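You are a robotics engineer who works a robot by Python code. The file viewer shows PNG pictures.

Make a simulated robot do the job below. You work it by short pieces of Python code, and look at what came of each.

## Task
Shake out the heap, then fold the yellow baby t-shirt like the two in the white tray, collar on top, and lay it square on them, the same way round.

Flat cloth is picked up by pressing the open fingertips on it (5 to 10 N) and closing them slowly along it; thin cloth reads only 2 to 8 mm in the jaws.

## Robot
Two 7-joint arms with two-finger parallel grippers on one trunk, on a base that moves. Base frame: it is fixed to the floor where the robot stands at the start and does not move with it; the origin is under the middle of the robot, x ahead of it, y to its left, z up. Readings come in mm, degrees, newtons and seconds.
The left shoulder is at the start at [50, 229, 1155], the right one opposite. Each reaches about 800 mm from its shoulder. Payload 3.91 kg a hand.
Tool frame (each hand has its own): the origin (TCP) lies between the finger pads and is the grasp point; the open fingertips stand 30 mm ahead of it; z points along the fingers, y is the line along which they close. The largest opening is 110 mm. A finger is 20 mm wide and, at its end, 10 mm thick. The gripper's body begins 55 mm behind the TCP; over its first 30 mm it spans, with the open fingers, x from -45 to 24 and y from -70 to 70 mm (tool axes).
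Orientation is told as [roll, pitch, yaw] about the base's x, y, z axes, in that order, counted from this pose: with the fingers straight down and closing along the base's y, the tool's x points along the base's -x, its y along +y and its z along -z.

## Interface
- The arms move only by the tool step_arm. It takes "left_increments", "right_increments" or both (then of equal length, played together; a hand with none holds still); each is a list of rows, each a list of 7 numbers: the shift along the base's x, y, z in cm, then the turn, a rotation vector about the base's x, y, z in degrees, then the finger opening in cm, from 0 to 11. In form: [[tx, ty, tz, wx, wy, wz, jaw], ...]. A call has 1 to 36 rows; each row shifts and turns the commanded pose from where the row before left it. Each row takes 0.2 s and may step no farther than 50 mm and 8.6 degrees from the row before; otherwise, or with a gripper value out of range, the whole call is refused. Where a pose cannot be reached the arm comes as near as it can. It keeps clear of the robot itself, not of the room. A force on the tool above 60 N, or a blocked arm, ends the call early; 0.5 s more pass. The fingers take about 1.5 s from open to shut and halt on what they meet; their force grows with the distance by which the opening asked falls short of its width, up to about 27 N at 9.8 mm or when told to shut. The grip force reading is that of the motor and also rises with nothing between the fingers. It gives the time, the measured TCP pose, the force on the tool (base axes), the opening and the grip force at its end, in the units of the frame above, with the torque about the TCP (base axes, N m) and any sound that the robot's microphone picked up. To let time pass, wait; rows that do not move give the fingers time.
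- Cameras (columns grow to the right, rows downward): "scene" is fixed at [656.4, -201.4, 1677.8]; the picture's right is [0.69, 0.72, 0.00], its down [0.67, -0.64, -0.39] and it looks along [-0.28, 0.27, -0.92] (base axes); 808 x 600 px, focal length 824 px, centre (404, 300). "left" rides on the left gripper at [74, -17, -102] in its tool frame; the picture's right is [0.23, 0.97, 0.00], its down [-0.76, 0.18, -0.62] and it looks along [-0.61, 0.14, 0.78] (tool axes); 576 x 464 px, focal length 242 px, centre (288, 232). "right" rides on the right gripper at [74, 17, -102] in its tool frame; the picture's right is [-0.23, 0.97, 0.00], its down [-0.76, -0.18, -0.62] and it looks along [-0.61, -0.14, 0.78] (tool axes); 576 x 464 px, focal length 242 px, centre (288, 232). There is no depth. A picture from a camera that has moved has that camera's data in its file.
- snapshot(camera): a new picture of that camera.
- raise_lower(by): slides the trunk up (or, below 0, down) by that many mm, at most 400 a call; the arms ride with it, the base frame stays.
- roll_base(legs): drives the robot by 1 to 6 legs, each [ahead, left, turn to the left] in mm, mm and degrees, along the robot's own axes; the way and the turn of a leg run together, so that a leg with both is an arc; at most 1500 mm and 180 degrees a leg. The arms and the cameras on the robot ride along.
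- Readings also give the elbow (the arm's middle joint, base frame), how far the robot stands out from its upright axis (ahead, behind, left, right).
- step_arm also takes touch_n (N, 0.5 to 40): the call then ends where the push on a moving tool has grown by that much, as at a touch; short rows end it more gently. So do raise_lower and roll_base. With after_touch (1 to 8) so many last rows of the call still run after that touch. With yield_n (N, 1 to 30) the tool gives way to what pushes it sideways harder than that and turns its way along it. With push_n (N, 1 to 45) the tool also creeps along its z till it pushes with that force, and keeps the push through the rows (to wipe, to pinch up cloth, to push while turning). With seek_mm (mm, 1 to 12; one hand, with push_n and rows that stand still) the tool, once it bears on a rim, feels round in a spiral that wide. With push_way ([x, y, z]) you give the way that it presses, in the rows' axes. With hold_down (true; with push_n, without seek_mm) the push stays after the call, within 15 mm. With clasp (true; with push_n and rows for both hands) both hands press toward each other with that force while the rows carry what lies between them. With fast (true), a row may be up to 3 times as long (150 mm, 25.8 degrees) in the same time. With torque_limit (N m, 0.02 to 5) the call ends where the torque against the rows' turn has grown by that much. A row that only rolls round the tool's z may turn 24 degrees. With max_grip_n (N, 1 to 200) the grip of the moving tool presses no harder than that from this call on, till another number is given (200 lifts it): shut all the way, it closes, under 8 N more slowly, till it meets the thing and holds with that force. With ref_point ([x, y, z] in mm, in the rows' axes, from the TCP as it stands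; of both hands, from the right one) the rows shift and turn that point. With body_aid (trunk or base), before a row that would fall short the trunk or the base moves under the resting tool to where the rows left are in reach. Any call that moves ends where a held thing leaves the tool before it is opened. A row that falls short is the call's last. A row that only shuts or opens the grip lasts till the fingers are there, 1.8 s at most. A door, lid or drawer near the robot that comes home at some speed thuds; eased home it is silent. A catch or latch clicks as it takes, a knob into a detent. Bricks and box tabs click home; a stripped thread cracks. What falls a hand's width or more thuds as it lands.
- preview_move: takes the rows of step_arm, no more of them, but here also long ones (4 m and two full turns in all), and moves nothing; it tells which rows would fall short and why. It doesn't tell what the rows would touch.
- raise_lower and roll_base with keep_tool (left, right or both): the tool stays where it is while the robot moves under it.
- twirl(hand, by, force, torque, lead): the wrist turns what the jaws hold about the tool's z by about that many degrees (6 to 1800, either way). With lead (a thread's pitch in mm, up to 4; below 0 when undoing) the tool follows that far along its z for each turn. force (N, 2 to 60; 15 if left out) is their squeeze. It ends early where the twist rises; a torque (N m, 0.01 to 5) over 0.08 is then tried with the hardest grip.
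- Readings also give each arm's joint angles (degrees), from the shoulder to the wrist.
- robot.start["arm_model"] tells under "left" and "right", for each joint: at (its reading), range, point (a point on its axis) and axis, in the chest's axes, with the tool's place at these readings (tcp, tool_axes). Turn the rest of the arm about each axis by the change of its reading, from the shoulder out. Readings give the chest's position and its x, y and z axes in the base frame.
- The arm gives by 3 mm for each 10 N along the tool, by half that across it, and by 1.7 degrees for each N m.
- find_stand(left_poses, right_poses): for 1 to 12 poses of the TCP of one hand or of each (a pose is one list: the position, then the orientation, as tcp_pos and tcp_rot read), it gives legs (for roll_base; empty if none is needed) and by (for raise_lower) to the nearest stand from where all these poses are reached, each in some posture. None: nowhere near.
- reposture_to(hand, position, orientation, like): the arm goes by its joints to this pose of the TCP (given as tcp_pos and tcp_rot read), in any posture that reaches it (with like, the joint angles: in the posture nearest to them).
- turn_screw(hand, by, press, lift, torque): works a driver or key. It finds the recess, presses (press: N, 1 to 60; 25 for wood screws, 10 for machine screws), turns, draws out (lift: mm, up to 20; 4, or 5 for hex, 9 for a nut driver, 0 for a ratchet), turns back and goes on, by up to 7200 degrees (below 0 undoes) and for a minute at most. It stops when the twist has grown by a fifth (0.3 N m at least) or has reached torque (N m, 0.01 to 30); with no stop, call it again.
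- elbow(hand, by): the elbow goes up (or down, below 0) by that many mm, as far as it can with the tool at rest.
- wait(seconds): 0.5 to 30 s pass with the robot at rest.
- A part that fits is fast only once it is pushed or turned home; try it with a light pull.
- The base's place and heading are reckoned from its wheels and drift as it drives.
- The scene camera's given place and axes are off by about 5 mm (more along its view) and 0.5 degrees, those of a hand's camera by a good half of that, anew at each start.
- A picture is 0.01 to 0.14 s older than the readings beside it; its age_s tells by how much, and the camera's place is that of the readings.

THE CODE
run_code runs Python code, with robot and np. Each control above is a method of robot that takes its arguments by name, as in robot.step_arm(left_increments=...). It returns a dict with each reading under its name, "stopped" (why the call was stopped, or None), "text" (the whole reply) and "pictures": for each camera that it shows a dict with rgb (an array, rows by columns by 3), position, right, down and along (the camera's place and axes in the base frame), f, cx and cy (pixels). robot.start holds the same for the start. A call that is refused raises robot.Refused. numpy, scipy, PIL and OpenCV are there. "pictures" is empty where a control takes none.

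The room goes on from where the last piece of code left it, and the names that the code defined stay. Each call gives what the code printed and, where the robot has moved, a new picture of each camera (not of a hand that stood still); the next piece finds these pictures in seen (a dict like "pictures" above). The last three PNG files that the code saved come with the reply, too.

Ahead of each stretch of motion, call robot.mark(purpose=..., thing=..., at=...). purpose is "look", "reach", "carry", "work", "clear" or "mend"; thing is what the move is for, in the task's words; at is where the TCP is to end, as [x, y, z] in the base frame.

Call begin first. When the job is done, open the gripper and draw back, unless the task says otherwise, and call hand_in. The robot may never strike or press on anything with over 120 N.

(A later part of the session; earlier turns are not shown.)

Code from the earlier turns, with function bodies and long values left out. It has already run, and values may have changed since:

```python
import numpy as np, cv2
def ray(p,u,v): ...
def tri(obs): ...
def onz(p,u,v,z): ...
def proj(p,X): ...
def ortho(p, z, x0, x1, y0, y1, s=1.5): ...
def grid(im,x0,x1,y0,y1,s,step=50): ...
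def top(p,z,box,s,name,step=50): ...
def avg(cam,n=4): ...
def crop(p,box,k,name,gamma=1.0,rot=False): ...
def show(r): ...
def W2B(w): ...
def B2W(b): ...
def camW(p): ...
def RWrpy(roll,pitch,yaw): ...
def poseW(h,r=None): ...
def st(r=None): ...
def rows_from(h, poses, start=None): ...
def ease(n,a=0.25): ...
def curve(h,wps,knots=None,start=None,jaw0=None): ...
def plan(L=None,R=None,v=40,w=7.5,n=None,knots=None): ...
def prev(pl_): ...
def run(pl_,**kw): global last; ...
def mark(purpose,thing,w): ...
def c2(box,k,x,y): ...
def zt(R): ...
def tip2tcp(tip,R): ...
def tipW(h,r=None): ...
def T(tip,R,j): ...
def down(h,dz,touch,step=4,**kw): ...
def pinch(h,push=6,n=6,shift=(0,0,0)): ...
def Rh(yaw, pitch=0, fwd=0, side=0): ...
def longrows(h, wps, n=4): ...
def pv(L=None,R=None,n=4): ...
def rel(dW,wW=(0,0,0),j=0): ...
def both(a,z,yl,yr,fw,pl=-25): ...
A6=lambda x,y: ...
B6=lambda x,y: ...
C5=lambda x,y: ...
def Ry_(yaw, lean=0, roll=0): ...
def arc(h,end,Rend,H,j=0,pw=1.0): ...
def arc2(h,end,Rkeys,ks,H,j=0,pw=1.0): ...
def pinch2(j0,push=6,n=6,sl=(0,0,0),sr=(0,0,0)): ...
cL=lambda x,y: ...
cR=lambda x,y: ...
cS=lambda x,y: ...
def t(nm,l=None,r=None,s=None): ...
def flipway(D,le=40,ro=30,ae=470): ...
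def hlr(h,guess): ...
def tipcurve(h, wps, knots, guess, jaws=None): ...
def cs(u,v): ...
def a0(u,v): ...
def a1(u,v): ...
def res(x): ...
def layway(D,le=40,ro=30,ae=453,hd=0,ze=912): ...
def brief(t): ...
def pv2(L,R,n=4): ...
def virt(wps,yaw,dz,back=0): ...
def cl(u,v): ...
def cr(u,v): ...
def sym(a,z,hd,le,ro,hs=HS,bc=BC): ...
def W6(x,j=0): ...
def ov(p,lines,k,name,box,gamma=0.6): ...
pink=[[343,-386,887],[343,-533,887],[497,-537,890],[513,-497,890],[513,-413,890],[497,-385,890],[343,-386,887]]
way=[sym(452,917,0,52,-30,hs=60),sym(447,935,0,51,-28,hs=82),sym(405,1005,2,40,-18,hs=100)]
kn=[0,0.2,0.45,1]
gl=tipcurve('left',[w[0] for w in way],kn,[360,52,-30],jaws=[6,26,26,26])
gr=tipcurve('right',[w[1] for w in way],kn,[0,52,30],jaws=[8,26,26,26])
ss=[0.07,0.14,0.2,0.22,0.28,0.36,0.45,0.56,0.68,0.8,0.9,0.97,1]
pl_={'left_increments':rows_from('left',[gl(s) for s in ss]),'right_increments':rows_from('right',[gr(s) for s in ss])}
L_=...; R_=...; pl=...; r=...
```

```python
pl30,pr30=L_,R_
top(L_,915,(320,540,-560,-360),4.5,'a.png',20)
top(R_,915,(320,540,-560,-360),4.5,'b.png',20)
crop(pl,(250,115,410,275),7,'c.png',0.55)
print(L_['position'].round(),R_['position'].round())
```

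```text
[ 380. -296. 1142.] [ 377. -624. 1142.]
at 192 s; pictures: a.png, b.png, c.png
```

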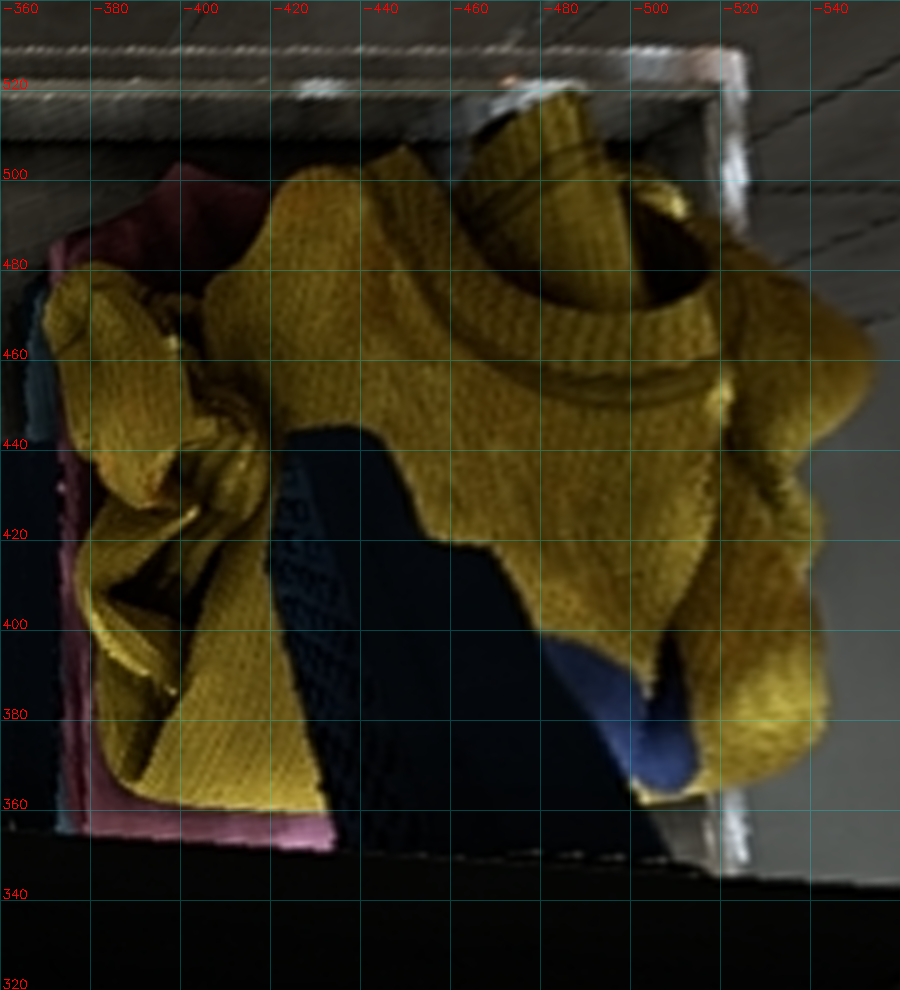

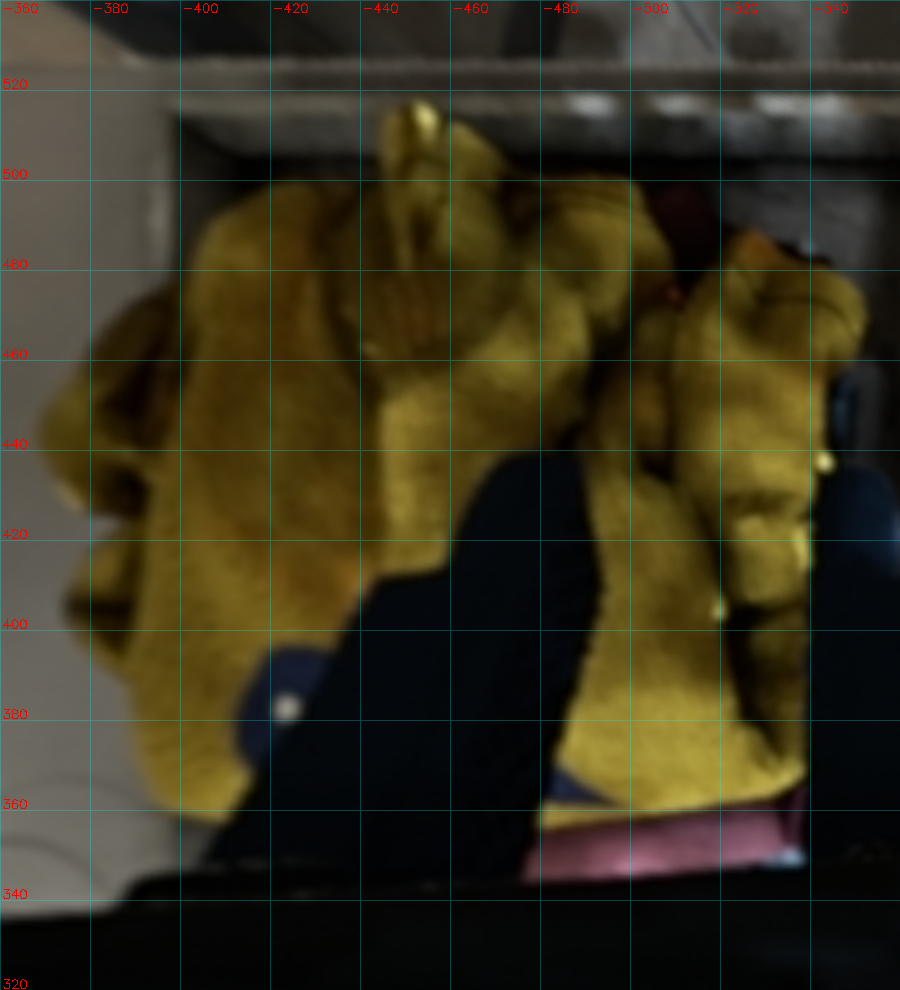

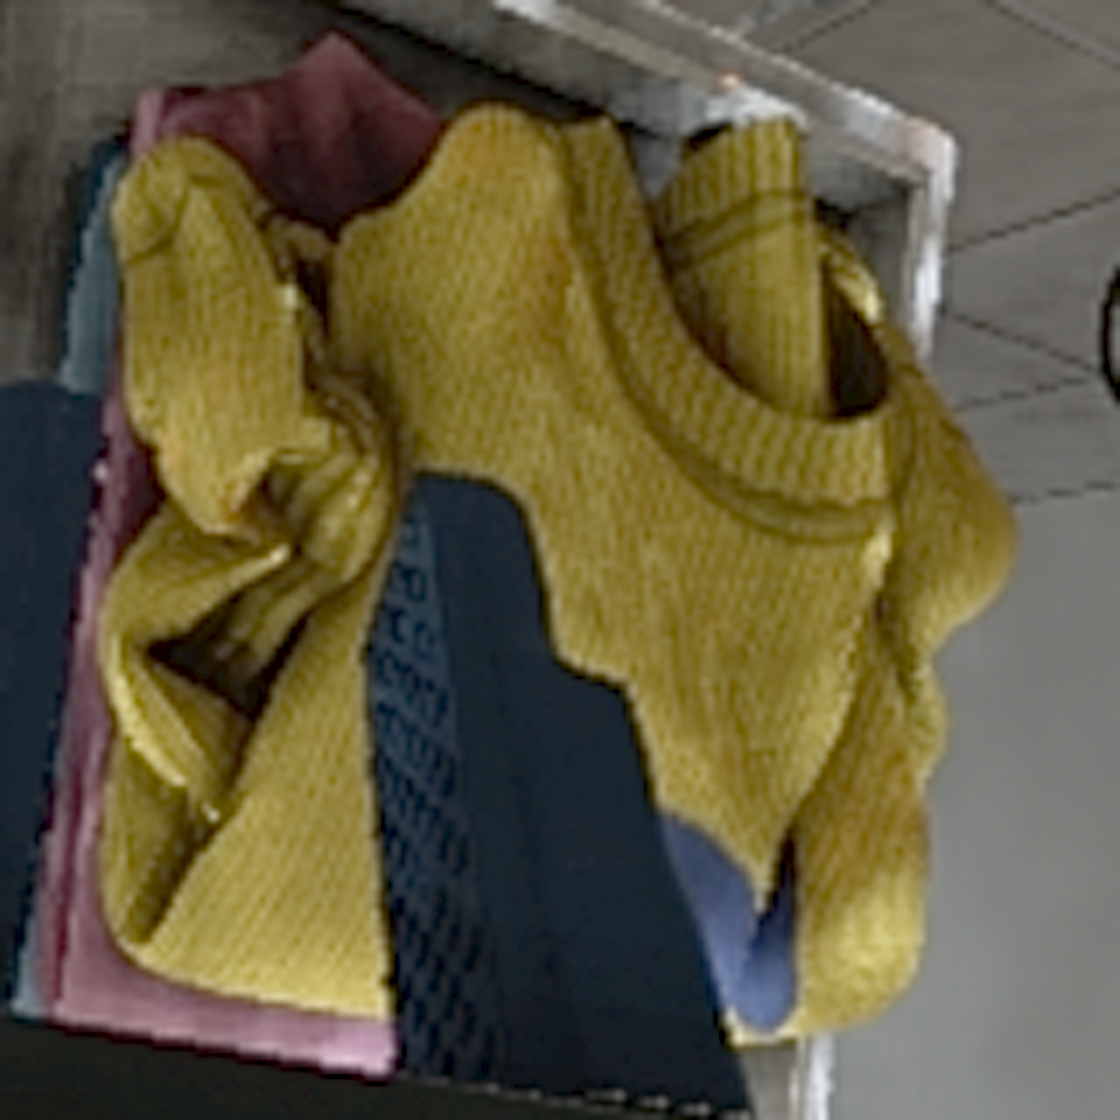

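```python
def o2uv(p,a,b,z=915): return (p,*proj(p,[a,b,z]))
for nm,l,r_ in [('back collar ridge',(520,-487),(515,-454)),('front apex',(452,-520),(460,-443)),('L shoulder far',(503,-433),(499,-425)),('R sh',(500,-505),(500,-495)),('fish tail tip',(365,-507),(366,-482))]:
    X,e=tri([o2uv(pl30,*l),o2uv(pr30,*r_)]);print(nm,X.round(),e)
AX=np.array([-345,-333,0.])
for yaw in (12,16,20,24):
    for le in (32,38,44):
        R=[T([440,-500,990],Ry_(0,45,0),26),T([492,-491,903],Ry_(0,le,0),26),T([497,-525,930],Ry_(0,le,0),0),T([492,-420,903],Ry_(0,le,0),26),T([497,-400,930],Ry_(0,le,0),26)]
        print(yaw,le,pv2(None,virt(R,yaw,0,3)))
print(pv2(virt([T([335,-345,1020],Ry_(-25,48,0),100)],20,0,3),None))
```

```text
back collar ridge [ 505. -469.  936.] [2.0, 2.0]
front apex [ 441. -478.  958.] [2.9, 2.9]
L shoulder far [ 498. -429.  921.] [1.7, 1.7]
R sh [ 496. -499.  922.] [0.0, 0.0]
fish tail tip [ 366. -492.  931.] [0.4, 0.4]
12 32 right:7, 8, 11, 13, 16, 17, 18, 20  23.0mm
12 38 right:7, 8, 12, 14, 16, 17, 18, 19  8.0mm
12 44 right:8, 12, 14, 16, 17, 18, 20  12.0mm
16 32 right:7, 8, 11, 13, 16, 17, 18, 20  5.0mm
16 38 right:8, 12, 15, 16, 17, 18, 20  11.0mm
16 44 right:16, 17, 18, 20  10.0mm
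20 32 right:8, 11, 13, 15, 16, 17, 19  12.0mm
20 38 right:16, 17, 18, 20  14.0mm
20 44 OK
24 32 right:16, 17, 18, 19, 20  28.0mm
24 38 OK
24 44 OK
OK
at 192 s; pictures: scene
```

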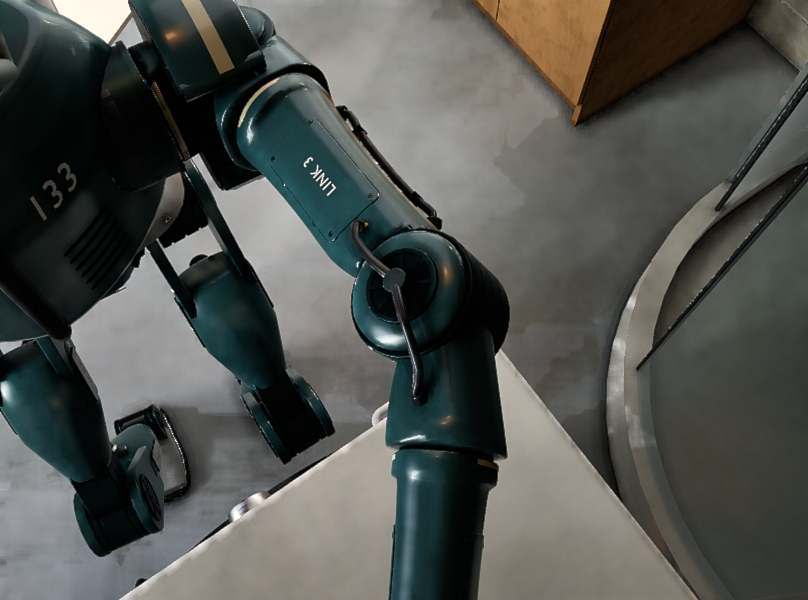

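```python
mark('mend','yellow baby t-shirt',[387,-568,1027])
r=robot.roll_base(legs=[[-3,0,28]],keep_tool='right');last=r
st();print(tipW('left'),tipW('right'))
print([l for l in r['text'].split('\n') if 'robot x' in l or 'sound' in l.lower()], B2W([*r['robot x, y, heading'][:2],0]))
```

```text
t 196.5 stopped None
left W [ 312.2  -15.7 1026.4] [  23.1   37.9 -140.2] F [0.5, 0.4, -0.4] w 25.5 g 0.1 J [106.7, 7.8, -114.6, 47.3, -81.3, 45.5, 53.9] elbW [-110.   29. 1178.]
right W [ 383.  -578.1 1027. ] [-23.4  37.5 166.3] F [-0.8, 0.4, -0.1] w 25.9 g 0.1 J [97.1, 70.8, -86.7, 78.9, -95.6, 57.3, 36.1] elbW [  -6. -750. 1112.]
chest [-348. -332. 1096.] [-316.0, 187.0] {}
[ 332.74992347  -13.84735374 1004.62550487] [ 402.15571913 -570.4892299  1005.15688906]
['robot x, y, heading: [112.4, -196.3, 11.8]'] [-351.56477113 -328.33924789    0.        ]
at 197 s; pictures: scene, right, left
```

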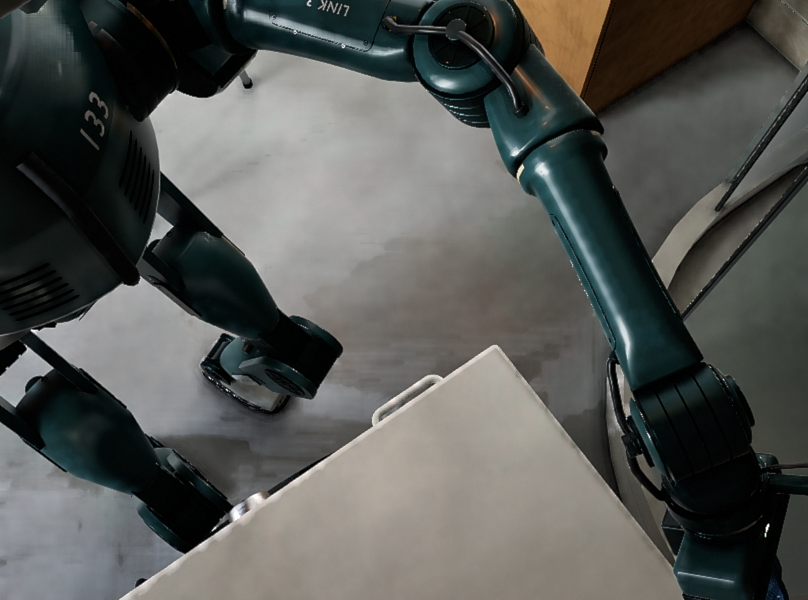

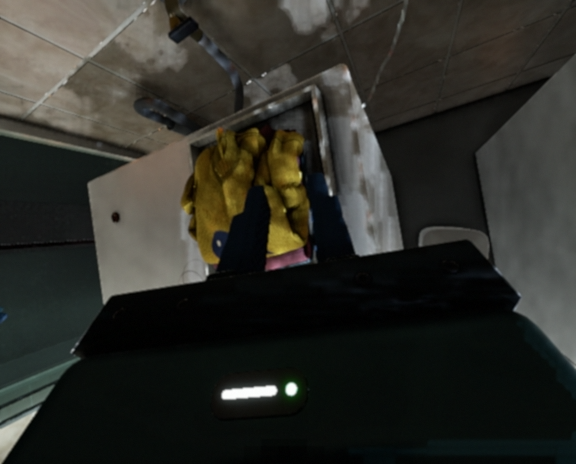

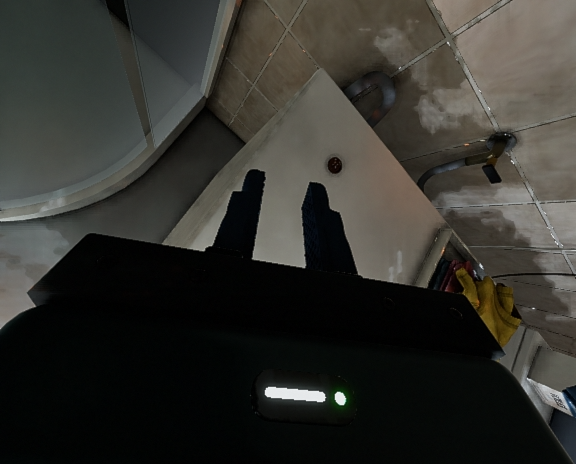

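```python
gr=tipcurve('right',[[445,-515,995,0,35,6],[474,-494,966,0,32,0]],[0,0.6,1],[2,40,18],jaws=[26,36,40])
pl_=plan(R=gr,v=26,w=6)
r=prev(pl_)
print(pv2(None,[T([474,-494,966],Ry_(0,32,0),26),T([492,-491,903],Ry_(0,32,0),26),T([499,-525,935],Ry_(0,32,0),0),T([492,-420,903],Ry_(0,32,0),26),T([497,-400,935],Ry_(0,34,0),26)]))
if 'every row' in r['text']:
    mark('mend','yellow baby t-shirt',[458,-494,991])
    r=run(pl_)
    print(tipW('right'))
    pr=avg('right',8);R_=camW(pr);pr31=R_
    ov(R_,[(pink,(0,255,255))],4,'a.png',(140,60,440,300),0.6)
    top(R_,920,(400,540,-570,-360),5,'b.png',20)
    pl=avg('left',8);L_=camW(pl);pl31=L_
    crop(pl,(420,220,560,360),7,'c.png',0.5)
```

```text
6 rows: every row is in reach
OK
t 198.4 stopped None
left W [ 312.2  -16.  1026.4] [  22.9   38.  -140.2] F [-0.4, -0.4, 0.8] w 25.5 g 0.0 J [106.7, 7.8, -114.6, 47.3, -81.3, 45.5, 53.9] elbW [-110.   29. 1178.]
right W [ 460.4 -494.1  992.4] [  -0.3   31.9 -179.8] F [-0.4, 0.3, -1.1] w 39.7 g 0.1 J [96.3, 38.5, -90.9, 42.8, -102.7, 66.8, 27.2] elbW [  78. -603. 1122.]
chest [-348. -332. 1096.] [-316.0, 187.0] {}
[ 476.209168   -493.85468861  966.9311985 ]
at 198 s; pictures: scene, right, a.png, b.png, c.png
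```

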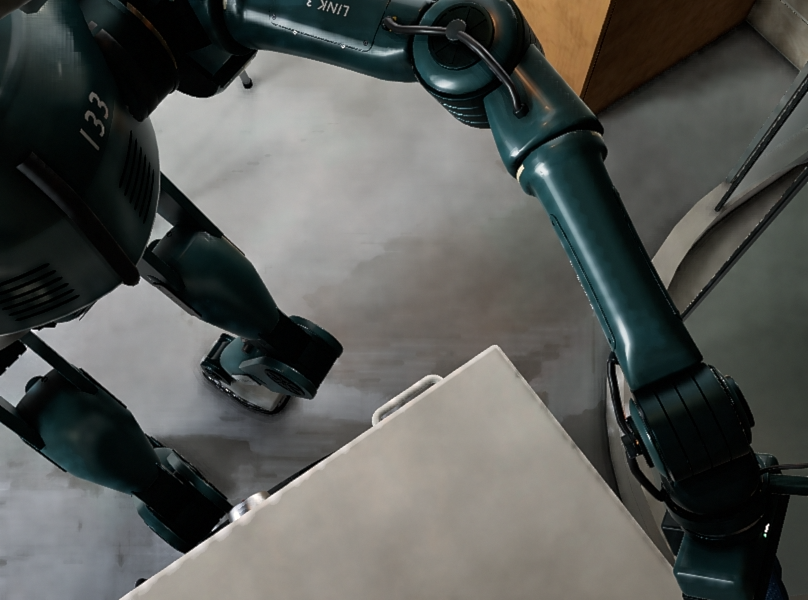

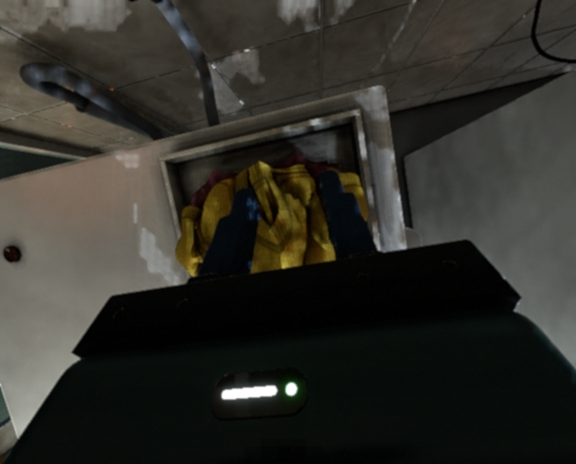

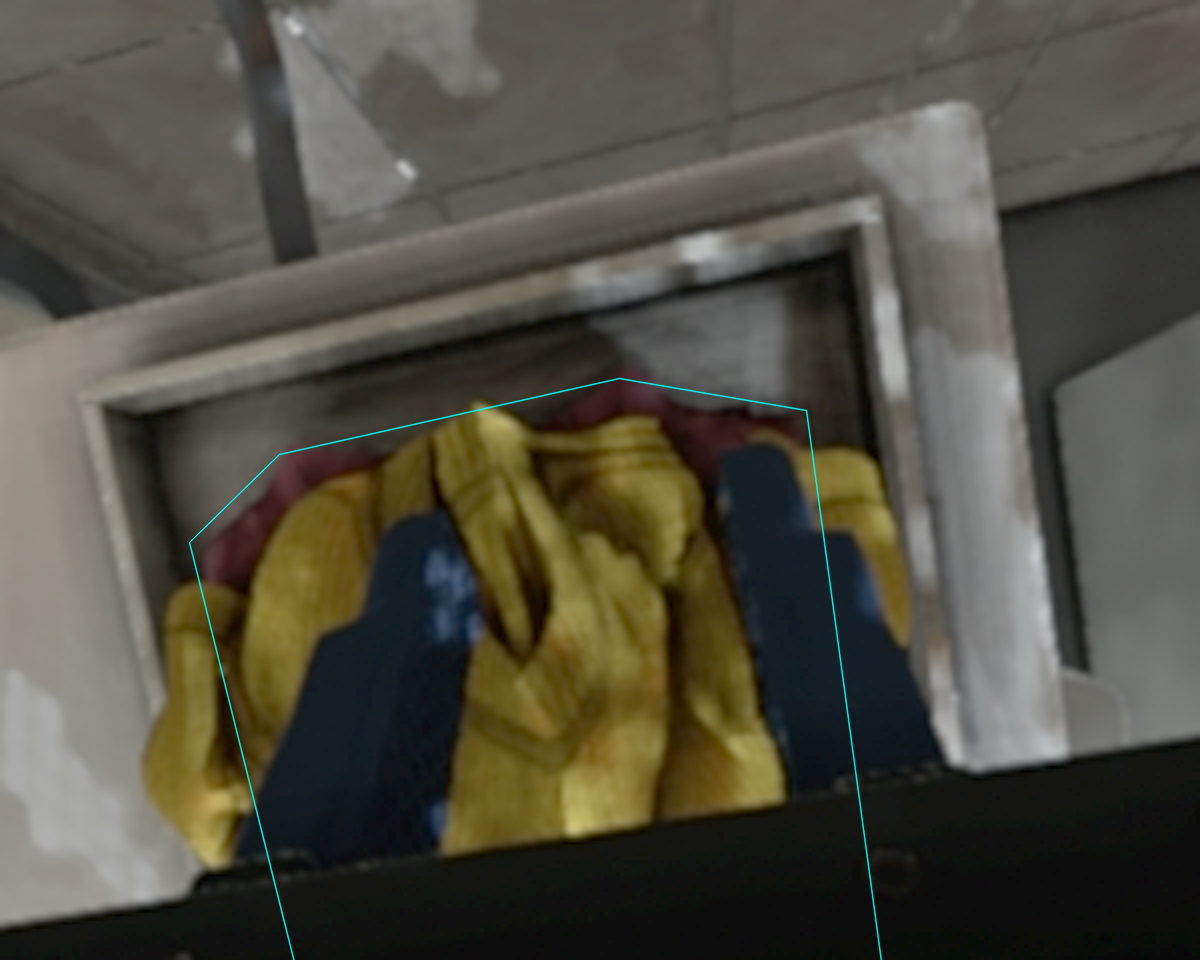

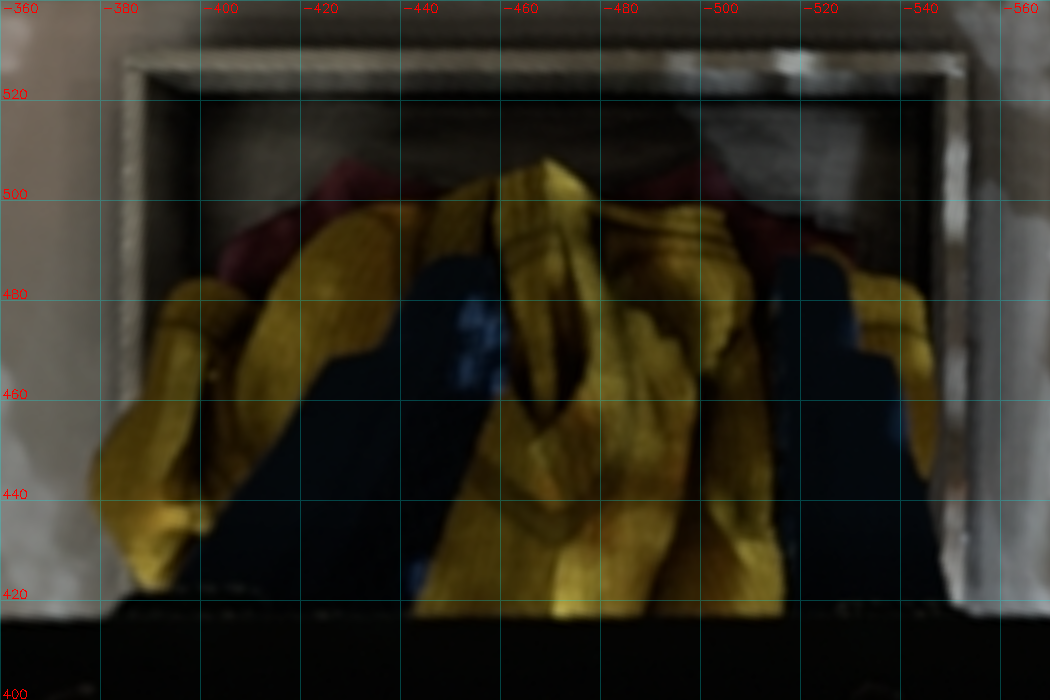

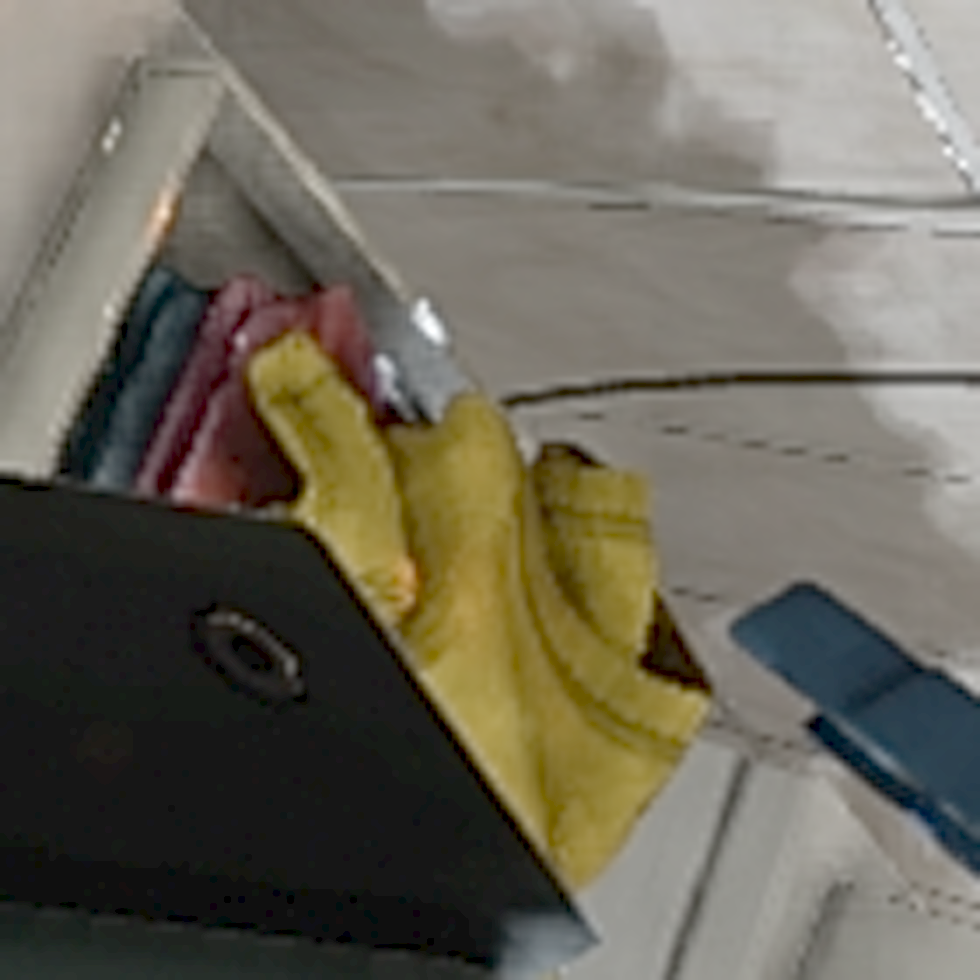

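```python
print(tri([o2uv(pr31,498,-504,920),o2uv(pr30,500,-500)]))
print(tri([o2uv(pr31,467,-501,920),o2uv(pr30,467,-496)]))
print('hem R far inner',tri([o2uv(pr31,491,-523,920),o2uv(pr30,489,-526)]))
print('hem R far outer',tri([o2uv(pr31,482,-544,920),o2uv(pr30,473,-552)]))
print('hem L far',tri([o2uv(pr31,484,-400,920),o2uv(pl30,481,-382)]))
print('L sh corner',tri([o2uv(pr31,475,-412,920),o2uv(pl30,478,-405)]))
print('L collar pt',tri([o2uv(pr31,504,-458,920),o2uv(pl30,507,-450)]))
gr=tipcurve('right',[[488,-506,935,0,32,12],[495,-502,906,0,32,15]],[0,0.5,1],[0,32,0],jaws=[40,24,24])
pl_=plan(R=gr,v=13,w=5)
r=prev(pl_)
```

```text
(array([ 497.31545177, -503.65080891,  921.01346365]), [0.7, 0.7])
(array([ 465.86299885, -500.15508237,  920.74425713]), [1.4, 1.4])
hem R far inner (array([ 492.1582301 , -523.53337792,  908.93447793]), [0.2, 0.2])
hem R far outer (array([ 482.41749893, -546.94787385,  896.06030957]), [1.7, 1.7])
hem L far (array([ 486.70875747, -388.06135246,  899.70743262]), [1.1, 1.1])
L sh corner (array([ 477.21624969, -407.00465572,  911.99737082]), [2.1, 2.1])
L collar pt (array([ 507.97107222, -454.23645036,  909.34154013]), [2.1, 2.1])
8 rows: every row is in reach
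at 198 s; pictures: scene
```

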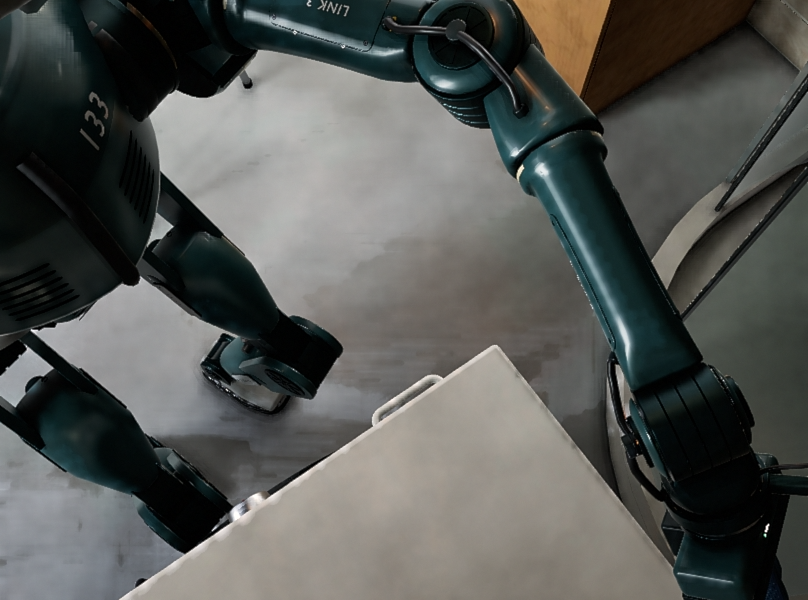

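```python
mark('mend','yellow baby t-shirt',[479,-509,931])
r=run(pl_)
print(tipW('right'))
pr=avg('right',6);R_=camW(pr)
ov(R_,[(pink,(0,255,255))],5,'a.png',(170,90,410,290),0.55)
pl=avg('left',6);crop(pl,(420,220,560,360),7,'c.png',0.5)
```

```text
t 200.5 stopped None
left W [ 311.9  -15.9 1026.7] [  23.    37.8 -140.1] F [0.5, 0.3, 0.2] w 25.5 g 0.0 J [106.7, 7.8, -114.6, 47.3, -81.3, 45.5, 53.9] elbW [-110.   29. 1178.]
right W [ 475.4 -508.9  932.4] [-17.   30.9 170.9] F [-0.8, -1.2, 3.3] w 23.7 g 0.1 J [86.9, 39.3, -82.7, 33.5, -91.2, 56.4, 18.1] elbW [  83. -606. 1084.]
chest [-348. -332. 1096.] [-316.0, 187.0] {}
[ 491.29722377 -502.57177088  907.78285349]
at 201 s; pictures: scene, right, a.png, c.png
```

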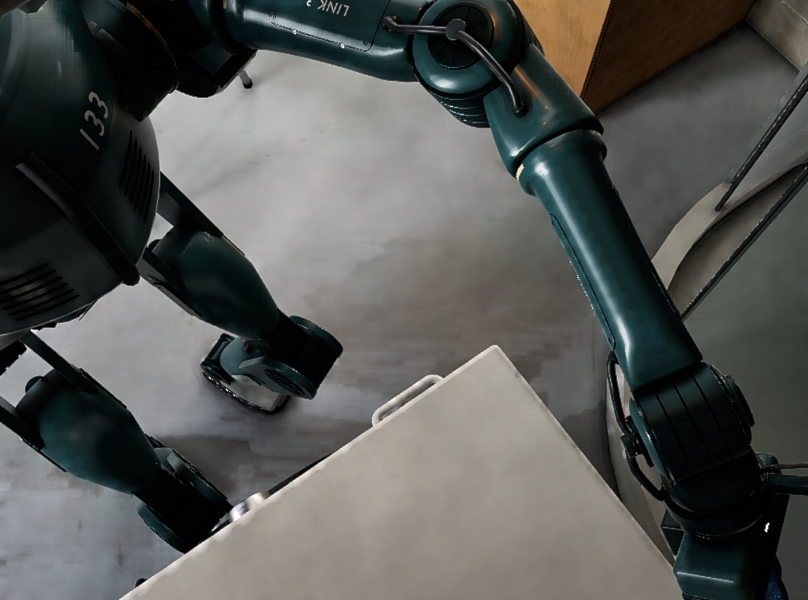

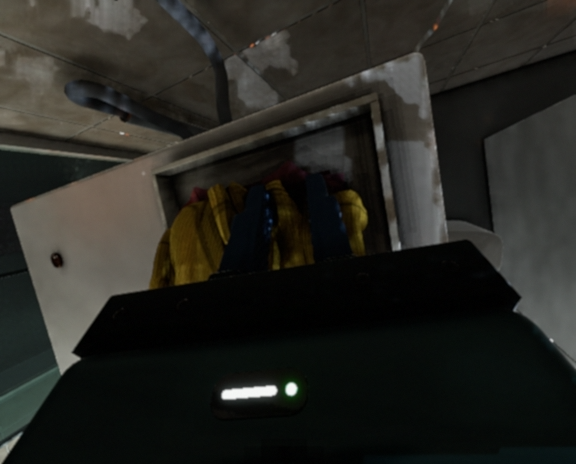

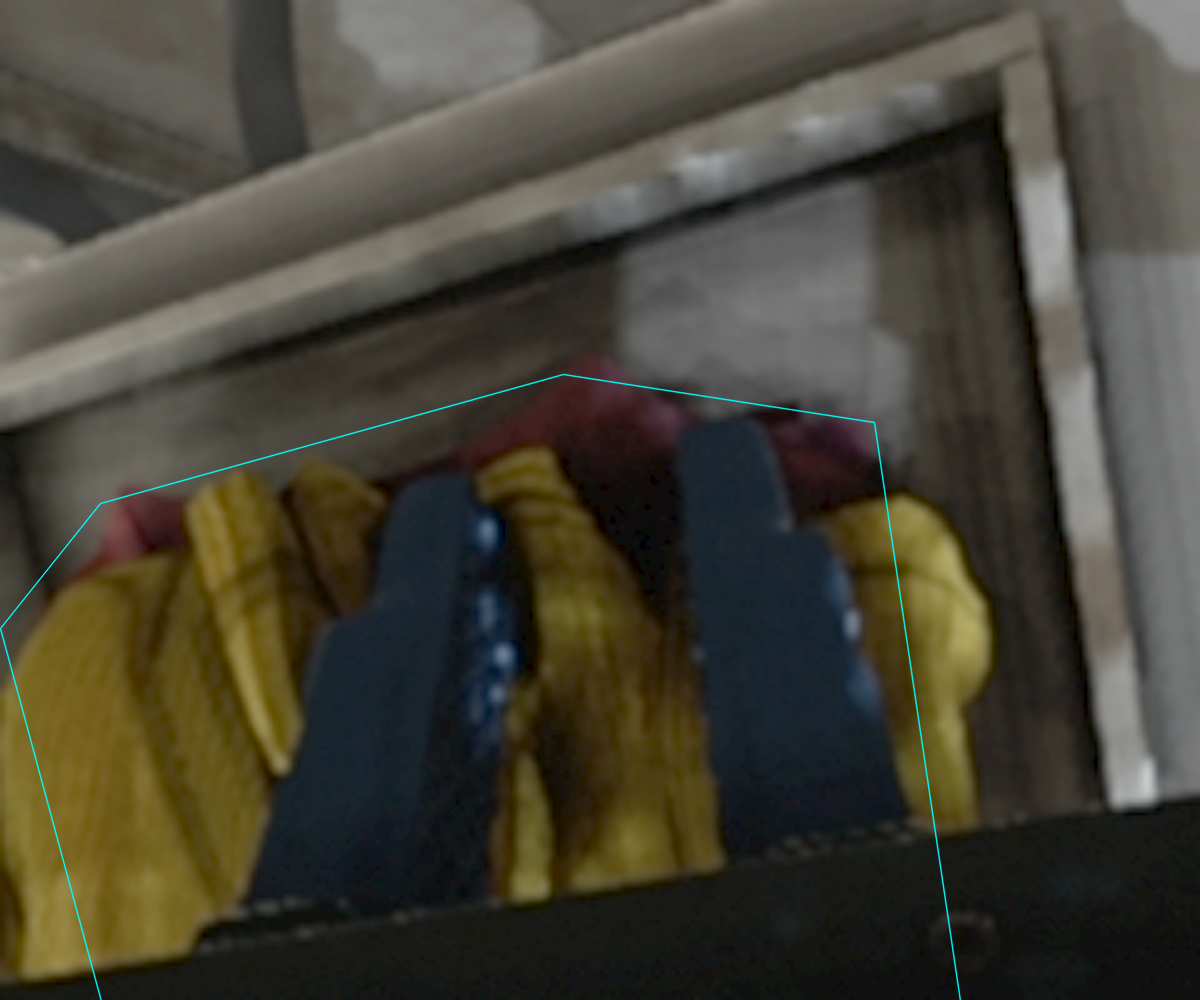

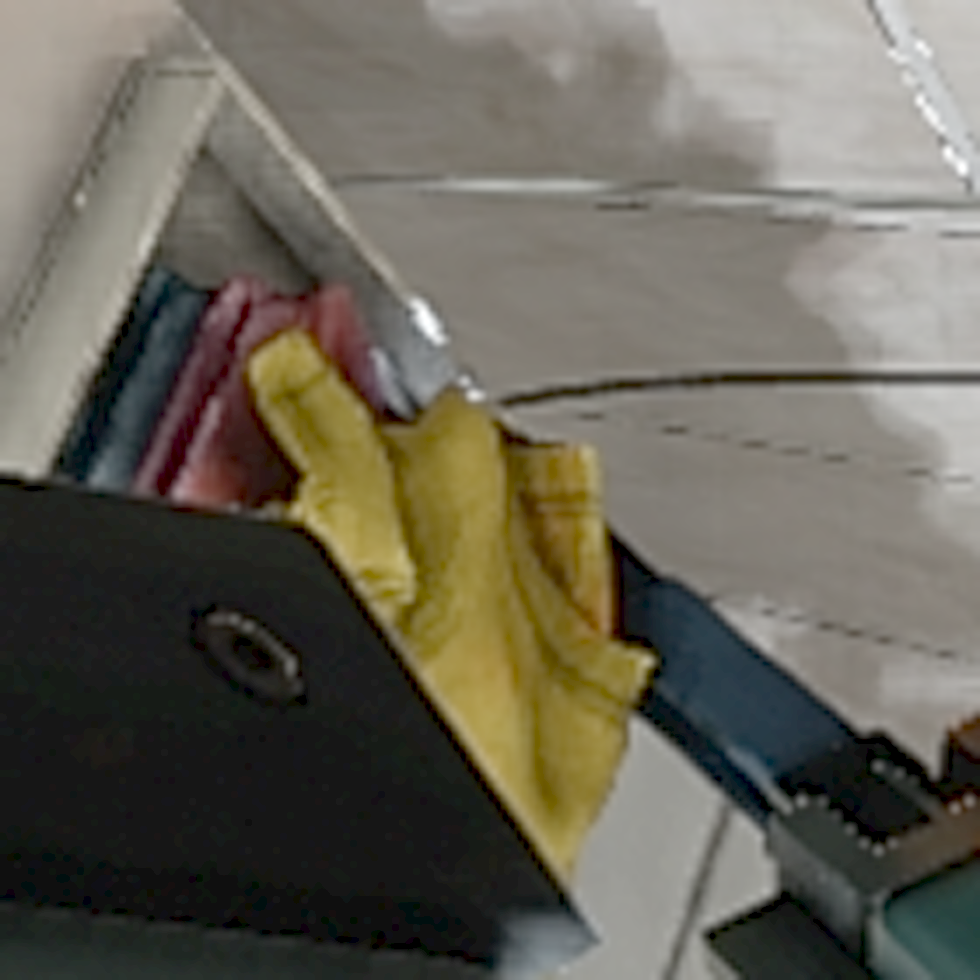

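```python
n=4
r=run({'right_increments':[rel([-2/n,5/n,-0.5/n],j=24*(1-(i+1)/n)) for i in range(n)]+[rel([0,0,0],j=0)]*2})
print(tipW('right'))
pr=avg('right',6);R_=camW(pr)
ov(R_,[(pink,(0,255,255))],5,'a.png',(170,90,410,290),0.55)
```

```text
t 201.8 stopped None
left W [ 312.   -15.8 1026.5] [  23.    37.8 -140.1] F [0.2, 0.9, 0.3] w 25.5 g 0.0 J [106.7, 7.8, -114.6, 47.3, -81.3, 45.5, 53.9] elbW [-110.   29. 1178.]
right W [ 475.  -504.5  930.3] [-17.2  30.8 170.8] F [1.2, 0.5, 2.6] w 2.8 g 21.4 J [86.7, 39.4, -82.9, 34.6, -91.5, 56.1, 19.2] elbW [  78. -609. 1080.]
chest [-348. -332. 1096.] [-316.0, 187.0] {}
[ 490.87424753 -498.09863653  905.6836259 ]
at 202 s; pictures: scene, right, a.png
```

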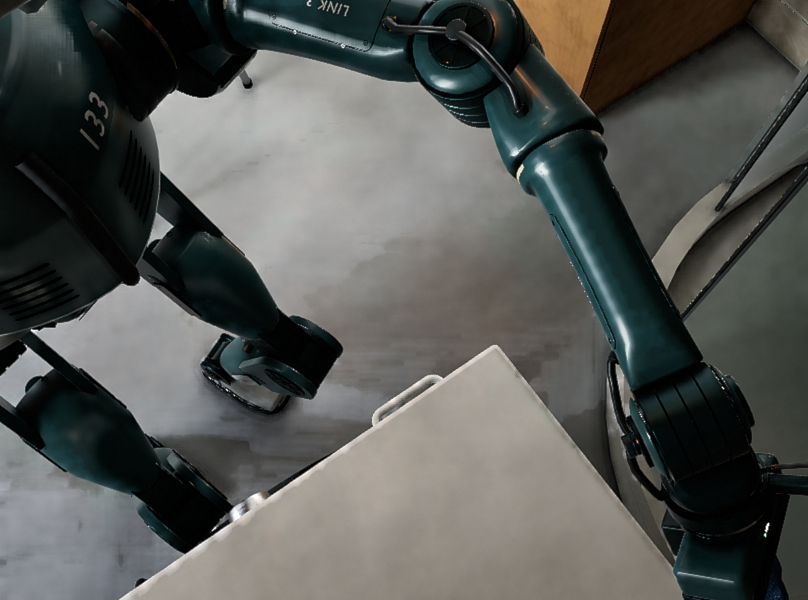

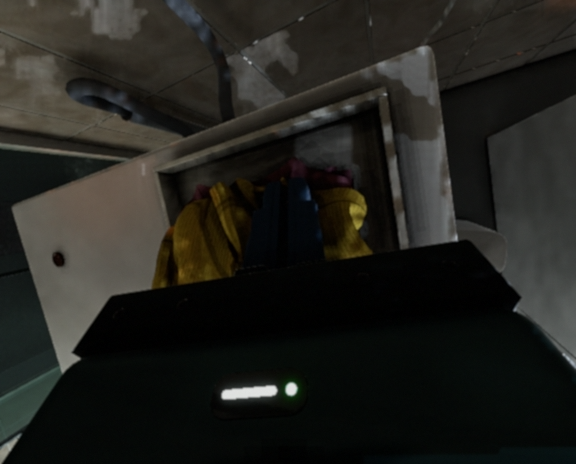

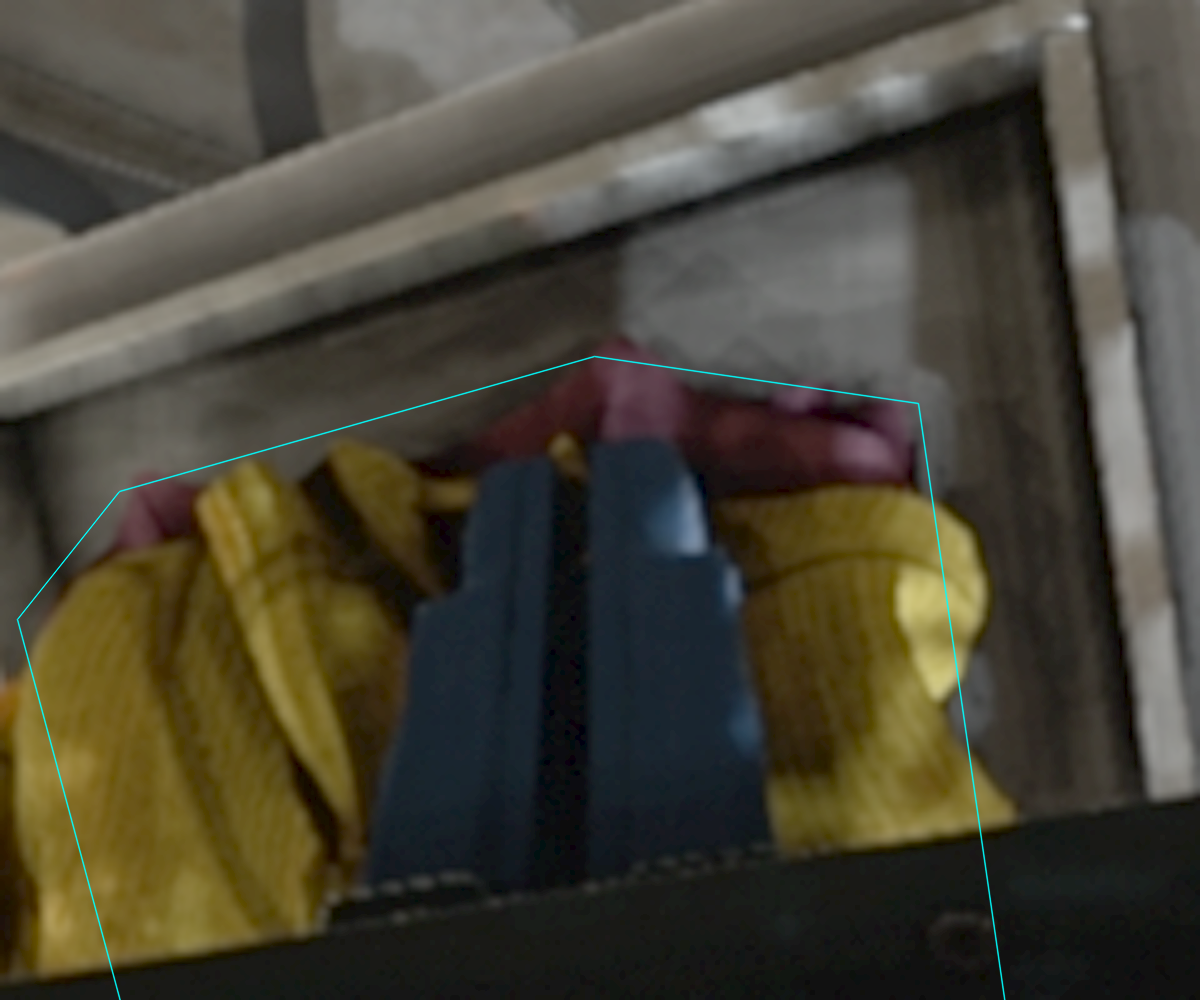

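```python
gr=tipcurve('right',[[493,-503,926,0,32,16],[498,-531,931,0,33,22]],[0,0.42,1],[0,32,15])
pl_=plan(R=gr,v=10,w=5)
r=prev(pl_)
if 'every row' in r['text']:
    mark('mend','yellow baby t-shirt',[482,-540,954])
    r=run(pl_)
    print(tipW('right'))
    pr=avg('right',6);R_=camW(pr);pr32=R_
    ov(R_,[(pink,(0,255,255))],5,'a.png',(140,90,380,290),0.55)
    pl=avg('left',6);crop(pl,(420,220,560,360),7,'c.png',0.5)
```

```text
8 rows: every row is in reach
t 203.8 stopped None
left W [ 312.3  -15.8 1026.3] [  22.8   37.9 -140.3] F [1.3, -0.2, 0.1] w 25.5 g 0.1 J [106.7, 7.8, -114.6, 47.3, -81.3, 45.5, 53.9] elbW [-110.   29. 1178.]
right W [ 481.1 -539.8  953.9] [-25.7  30.1 166.3] F [0.6, 0.9, -0.3] w 2.8 g 20.7 J [87.0, 41.7, -76.9, 29.0, -84.4, 57.8, 10.0] elbW [  78. -619. 1087.]
chest [-348. -332. 1096.] [-316.0, 187.0] {}
[ 497.31705924 -530.3618212   930.51295805]
at 204 s; pictures: scene, right, a.png, c.png
```

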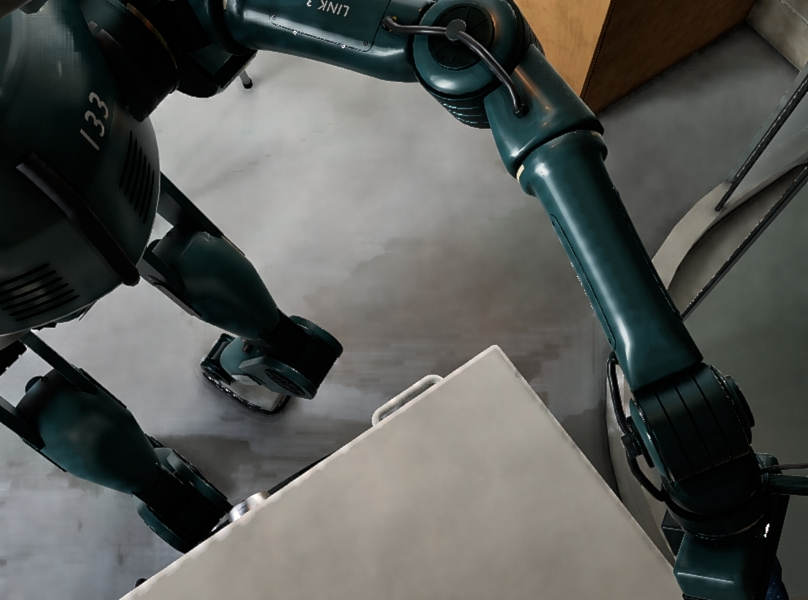

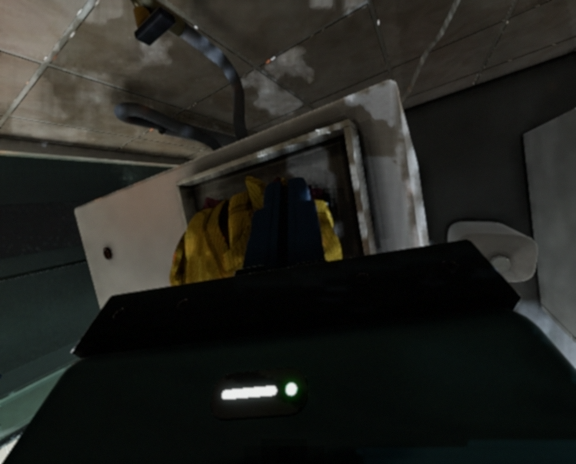

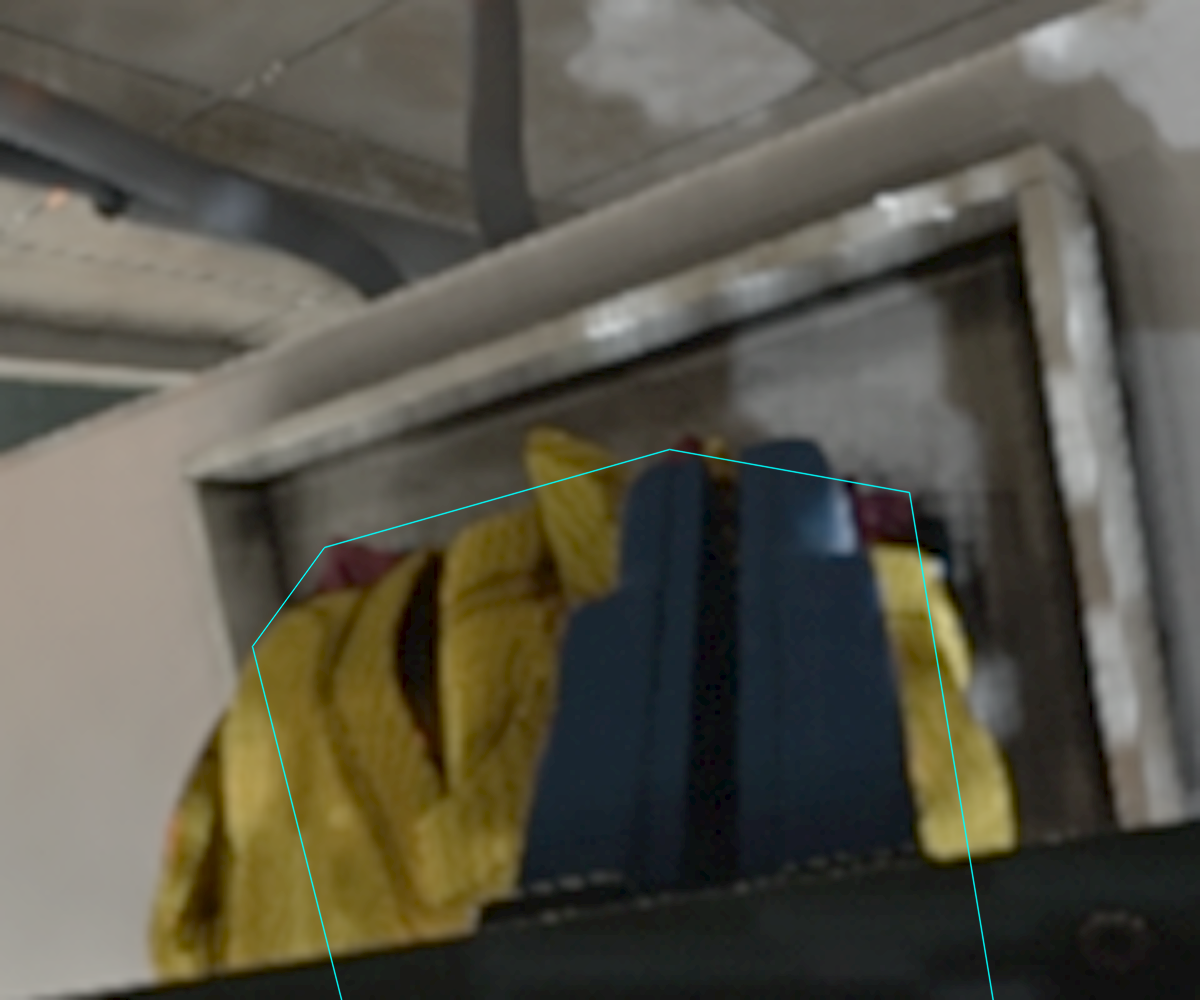

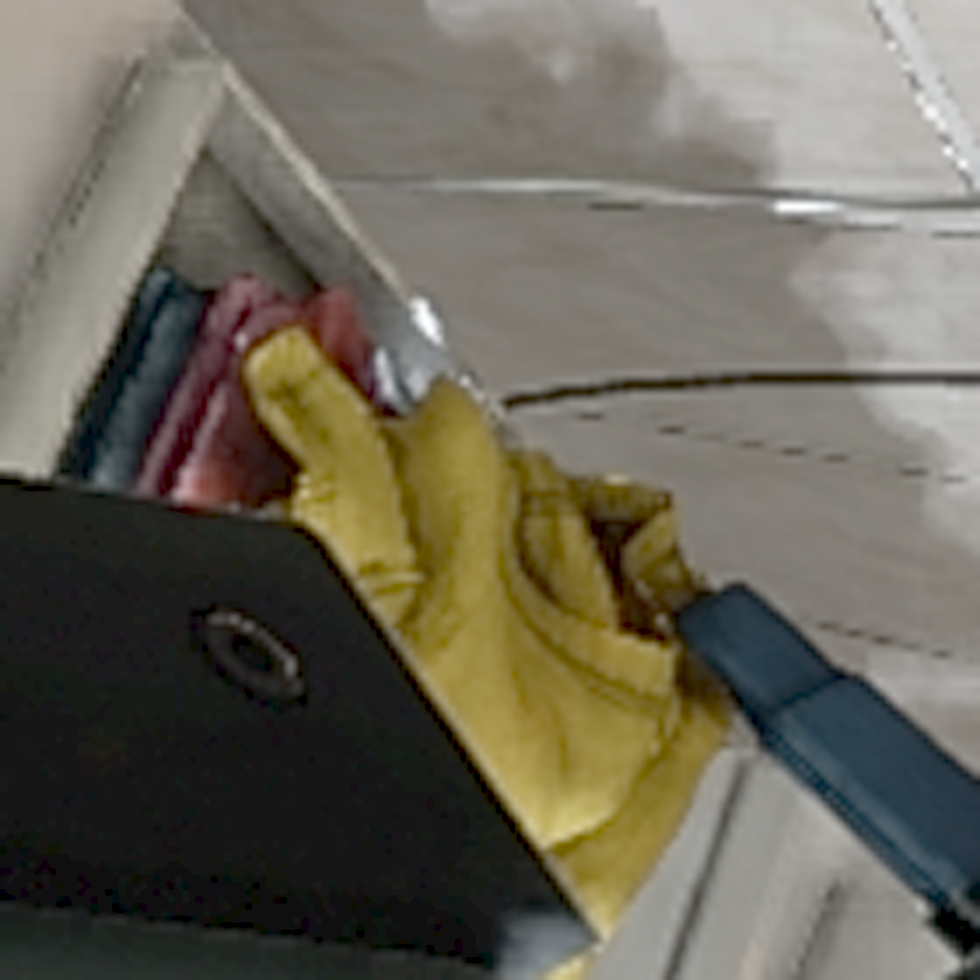

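```python
gr=tipcurve('right',[[499,-540,922,0,33,24],[499,-541,912,0,33,25],[499,-548,914,0,33,25],[492,-552,938,0,33,20],[470,-480,985,0,32,4],[474,-428,972,0,31,-8]],[0,0.1,0.2,0.32,0.48,0.78,1],[0,33,22],jaws=[0,0,0,22,24,32,36])
ss=[0.05,0.1,0.15,0.2,0.205,0.26,0.32,0.33,0.4,0.48,0.56,0.64,0.72,0.8,0.88,0.95,1]
pl_={'right_increments':rows_from('right',[gr(s) for s in ss])}
for k in (4,): pl_['right_increments'][k][6]=0.8
r=prev(pl_)
if 'every row' in r['text']:
    mark('mend','yellow baby t-shirt',[458,-424,997])
    r=run(pl_)
    print(tipW('right'))
    pr=avg('right',8);R_=camW(pr);pr33=R_
    ov(R_,[(pink,(0,255,255))],4,'a.png',(140,60,440,300),0.55)
    top(R_,915,(400,540,-570,-360),5,'b.png',20)
    pl=avg('left',6);crop(pl,(420,220,560,360),7,'c.png',0.5)
```

```text
17 rows: every row is in reach
t 208.3 stopped None
left W [ 312.3  -16.1 1026.4] [  22.8   37.9 -140.3] F [0.1, 0.3, 0.4] w 25.5 g 0.0 J [106.7, 7.8, -114.6, 47.3, -81.3, 45.5, 53.9] elbW [-110.   29. 1178.]
right W [ 458.8 -423.2  995.3] [   9.4   31.  -175.5] F [0.1, -0.2, 0.7] w 36.1 g 0.0 J [96.9, 24.4, -93.6, 32.3, -108.2, 71.1, 29.7] elbW [  88. -527. 1131.]
chest [-348. -332. 1096.] [-316.0, 187.0] {}
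[ 474.33932784 -426.93392487  969.9302781 ]
at 208 s; pictures: scene, right, a.png, b.png, c.png
```

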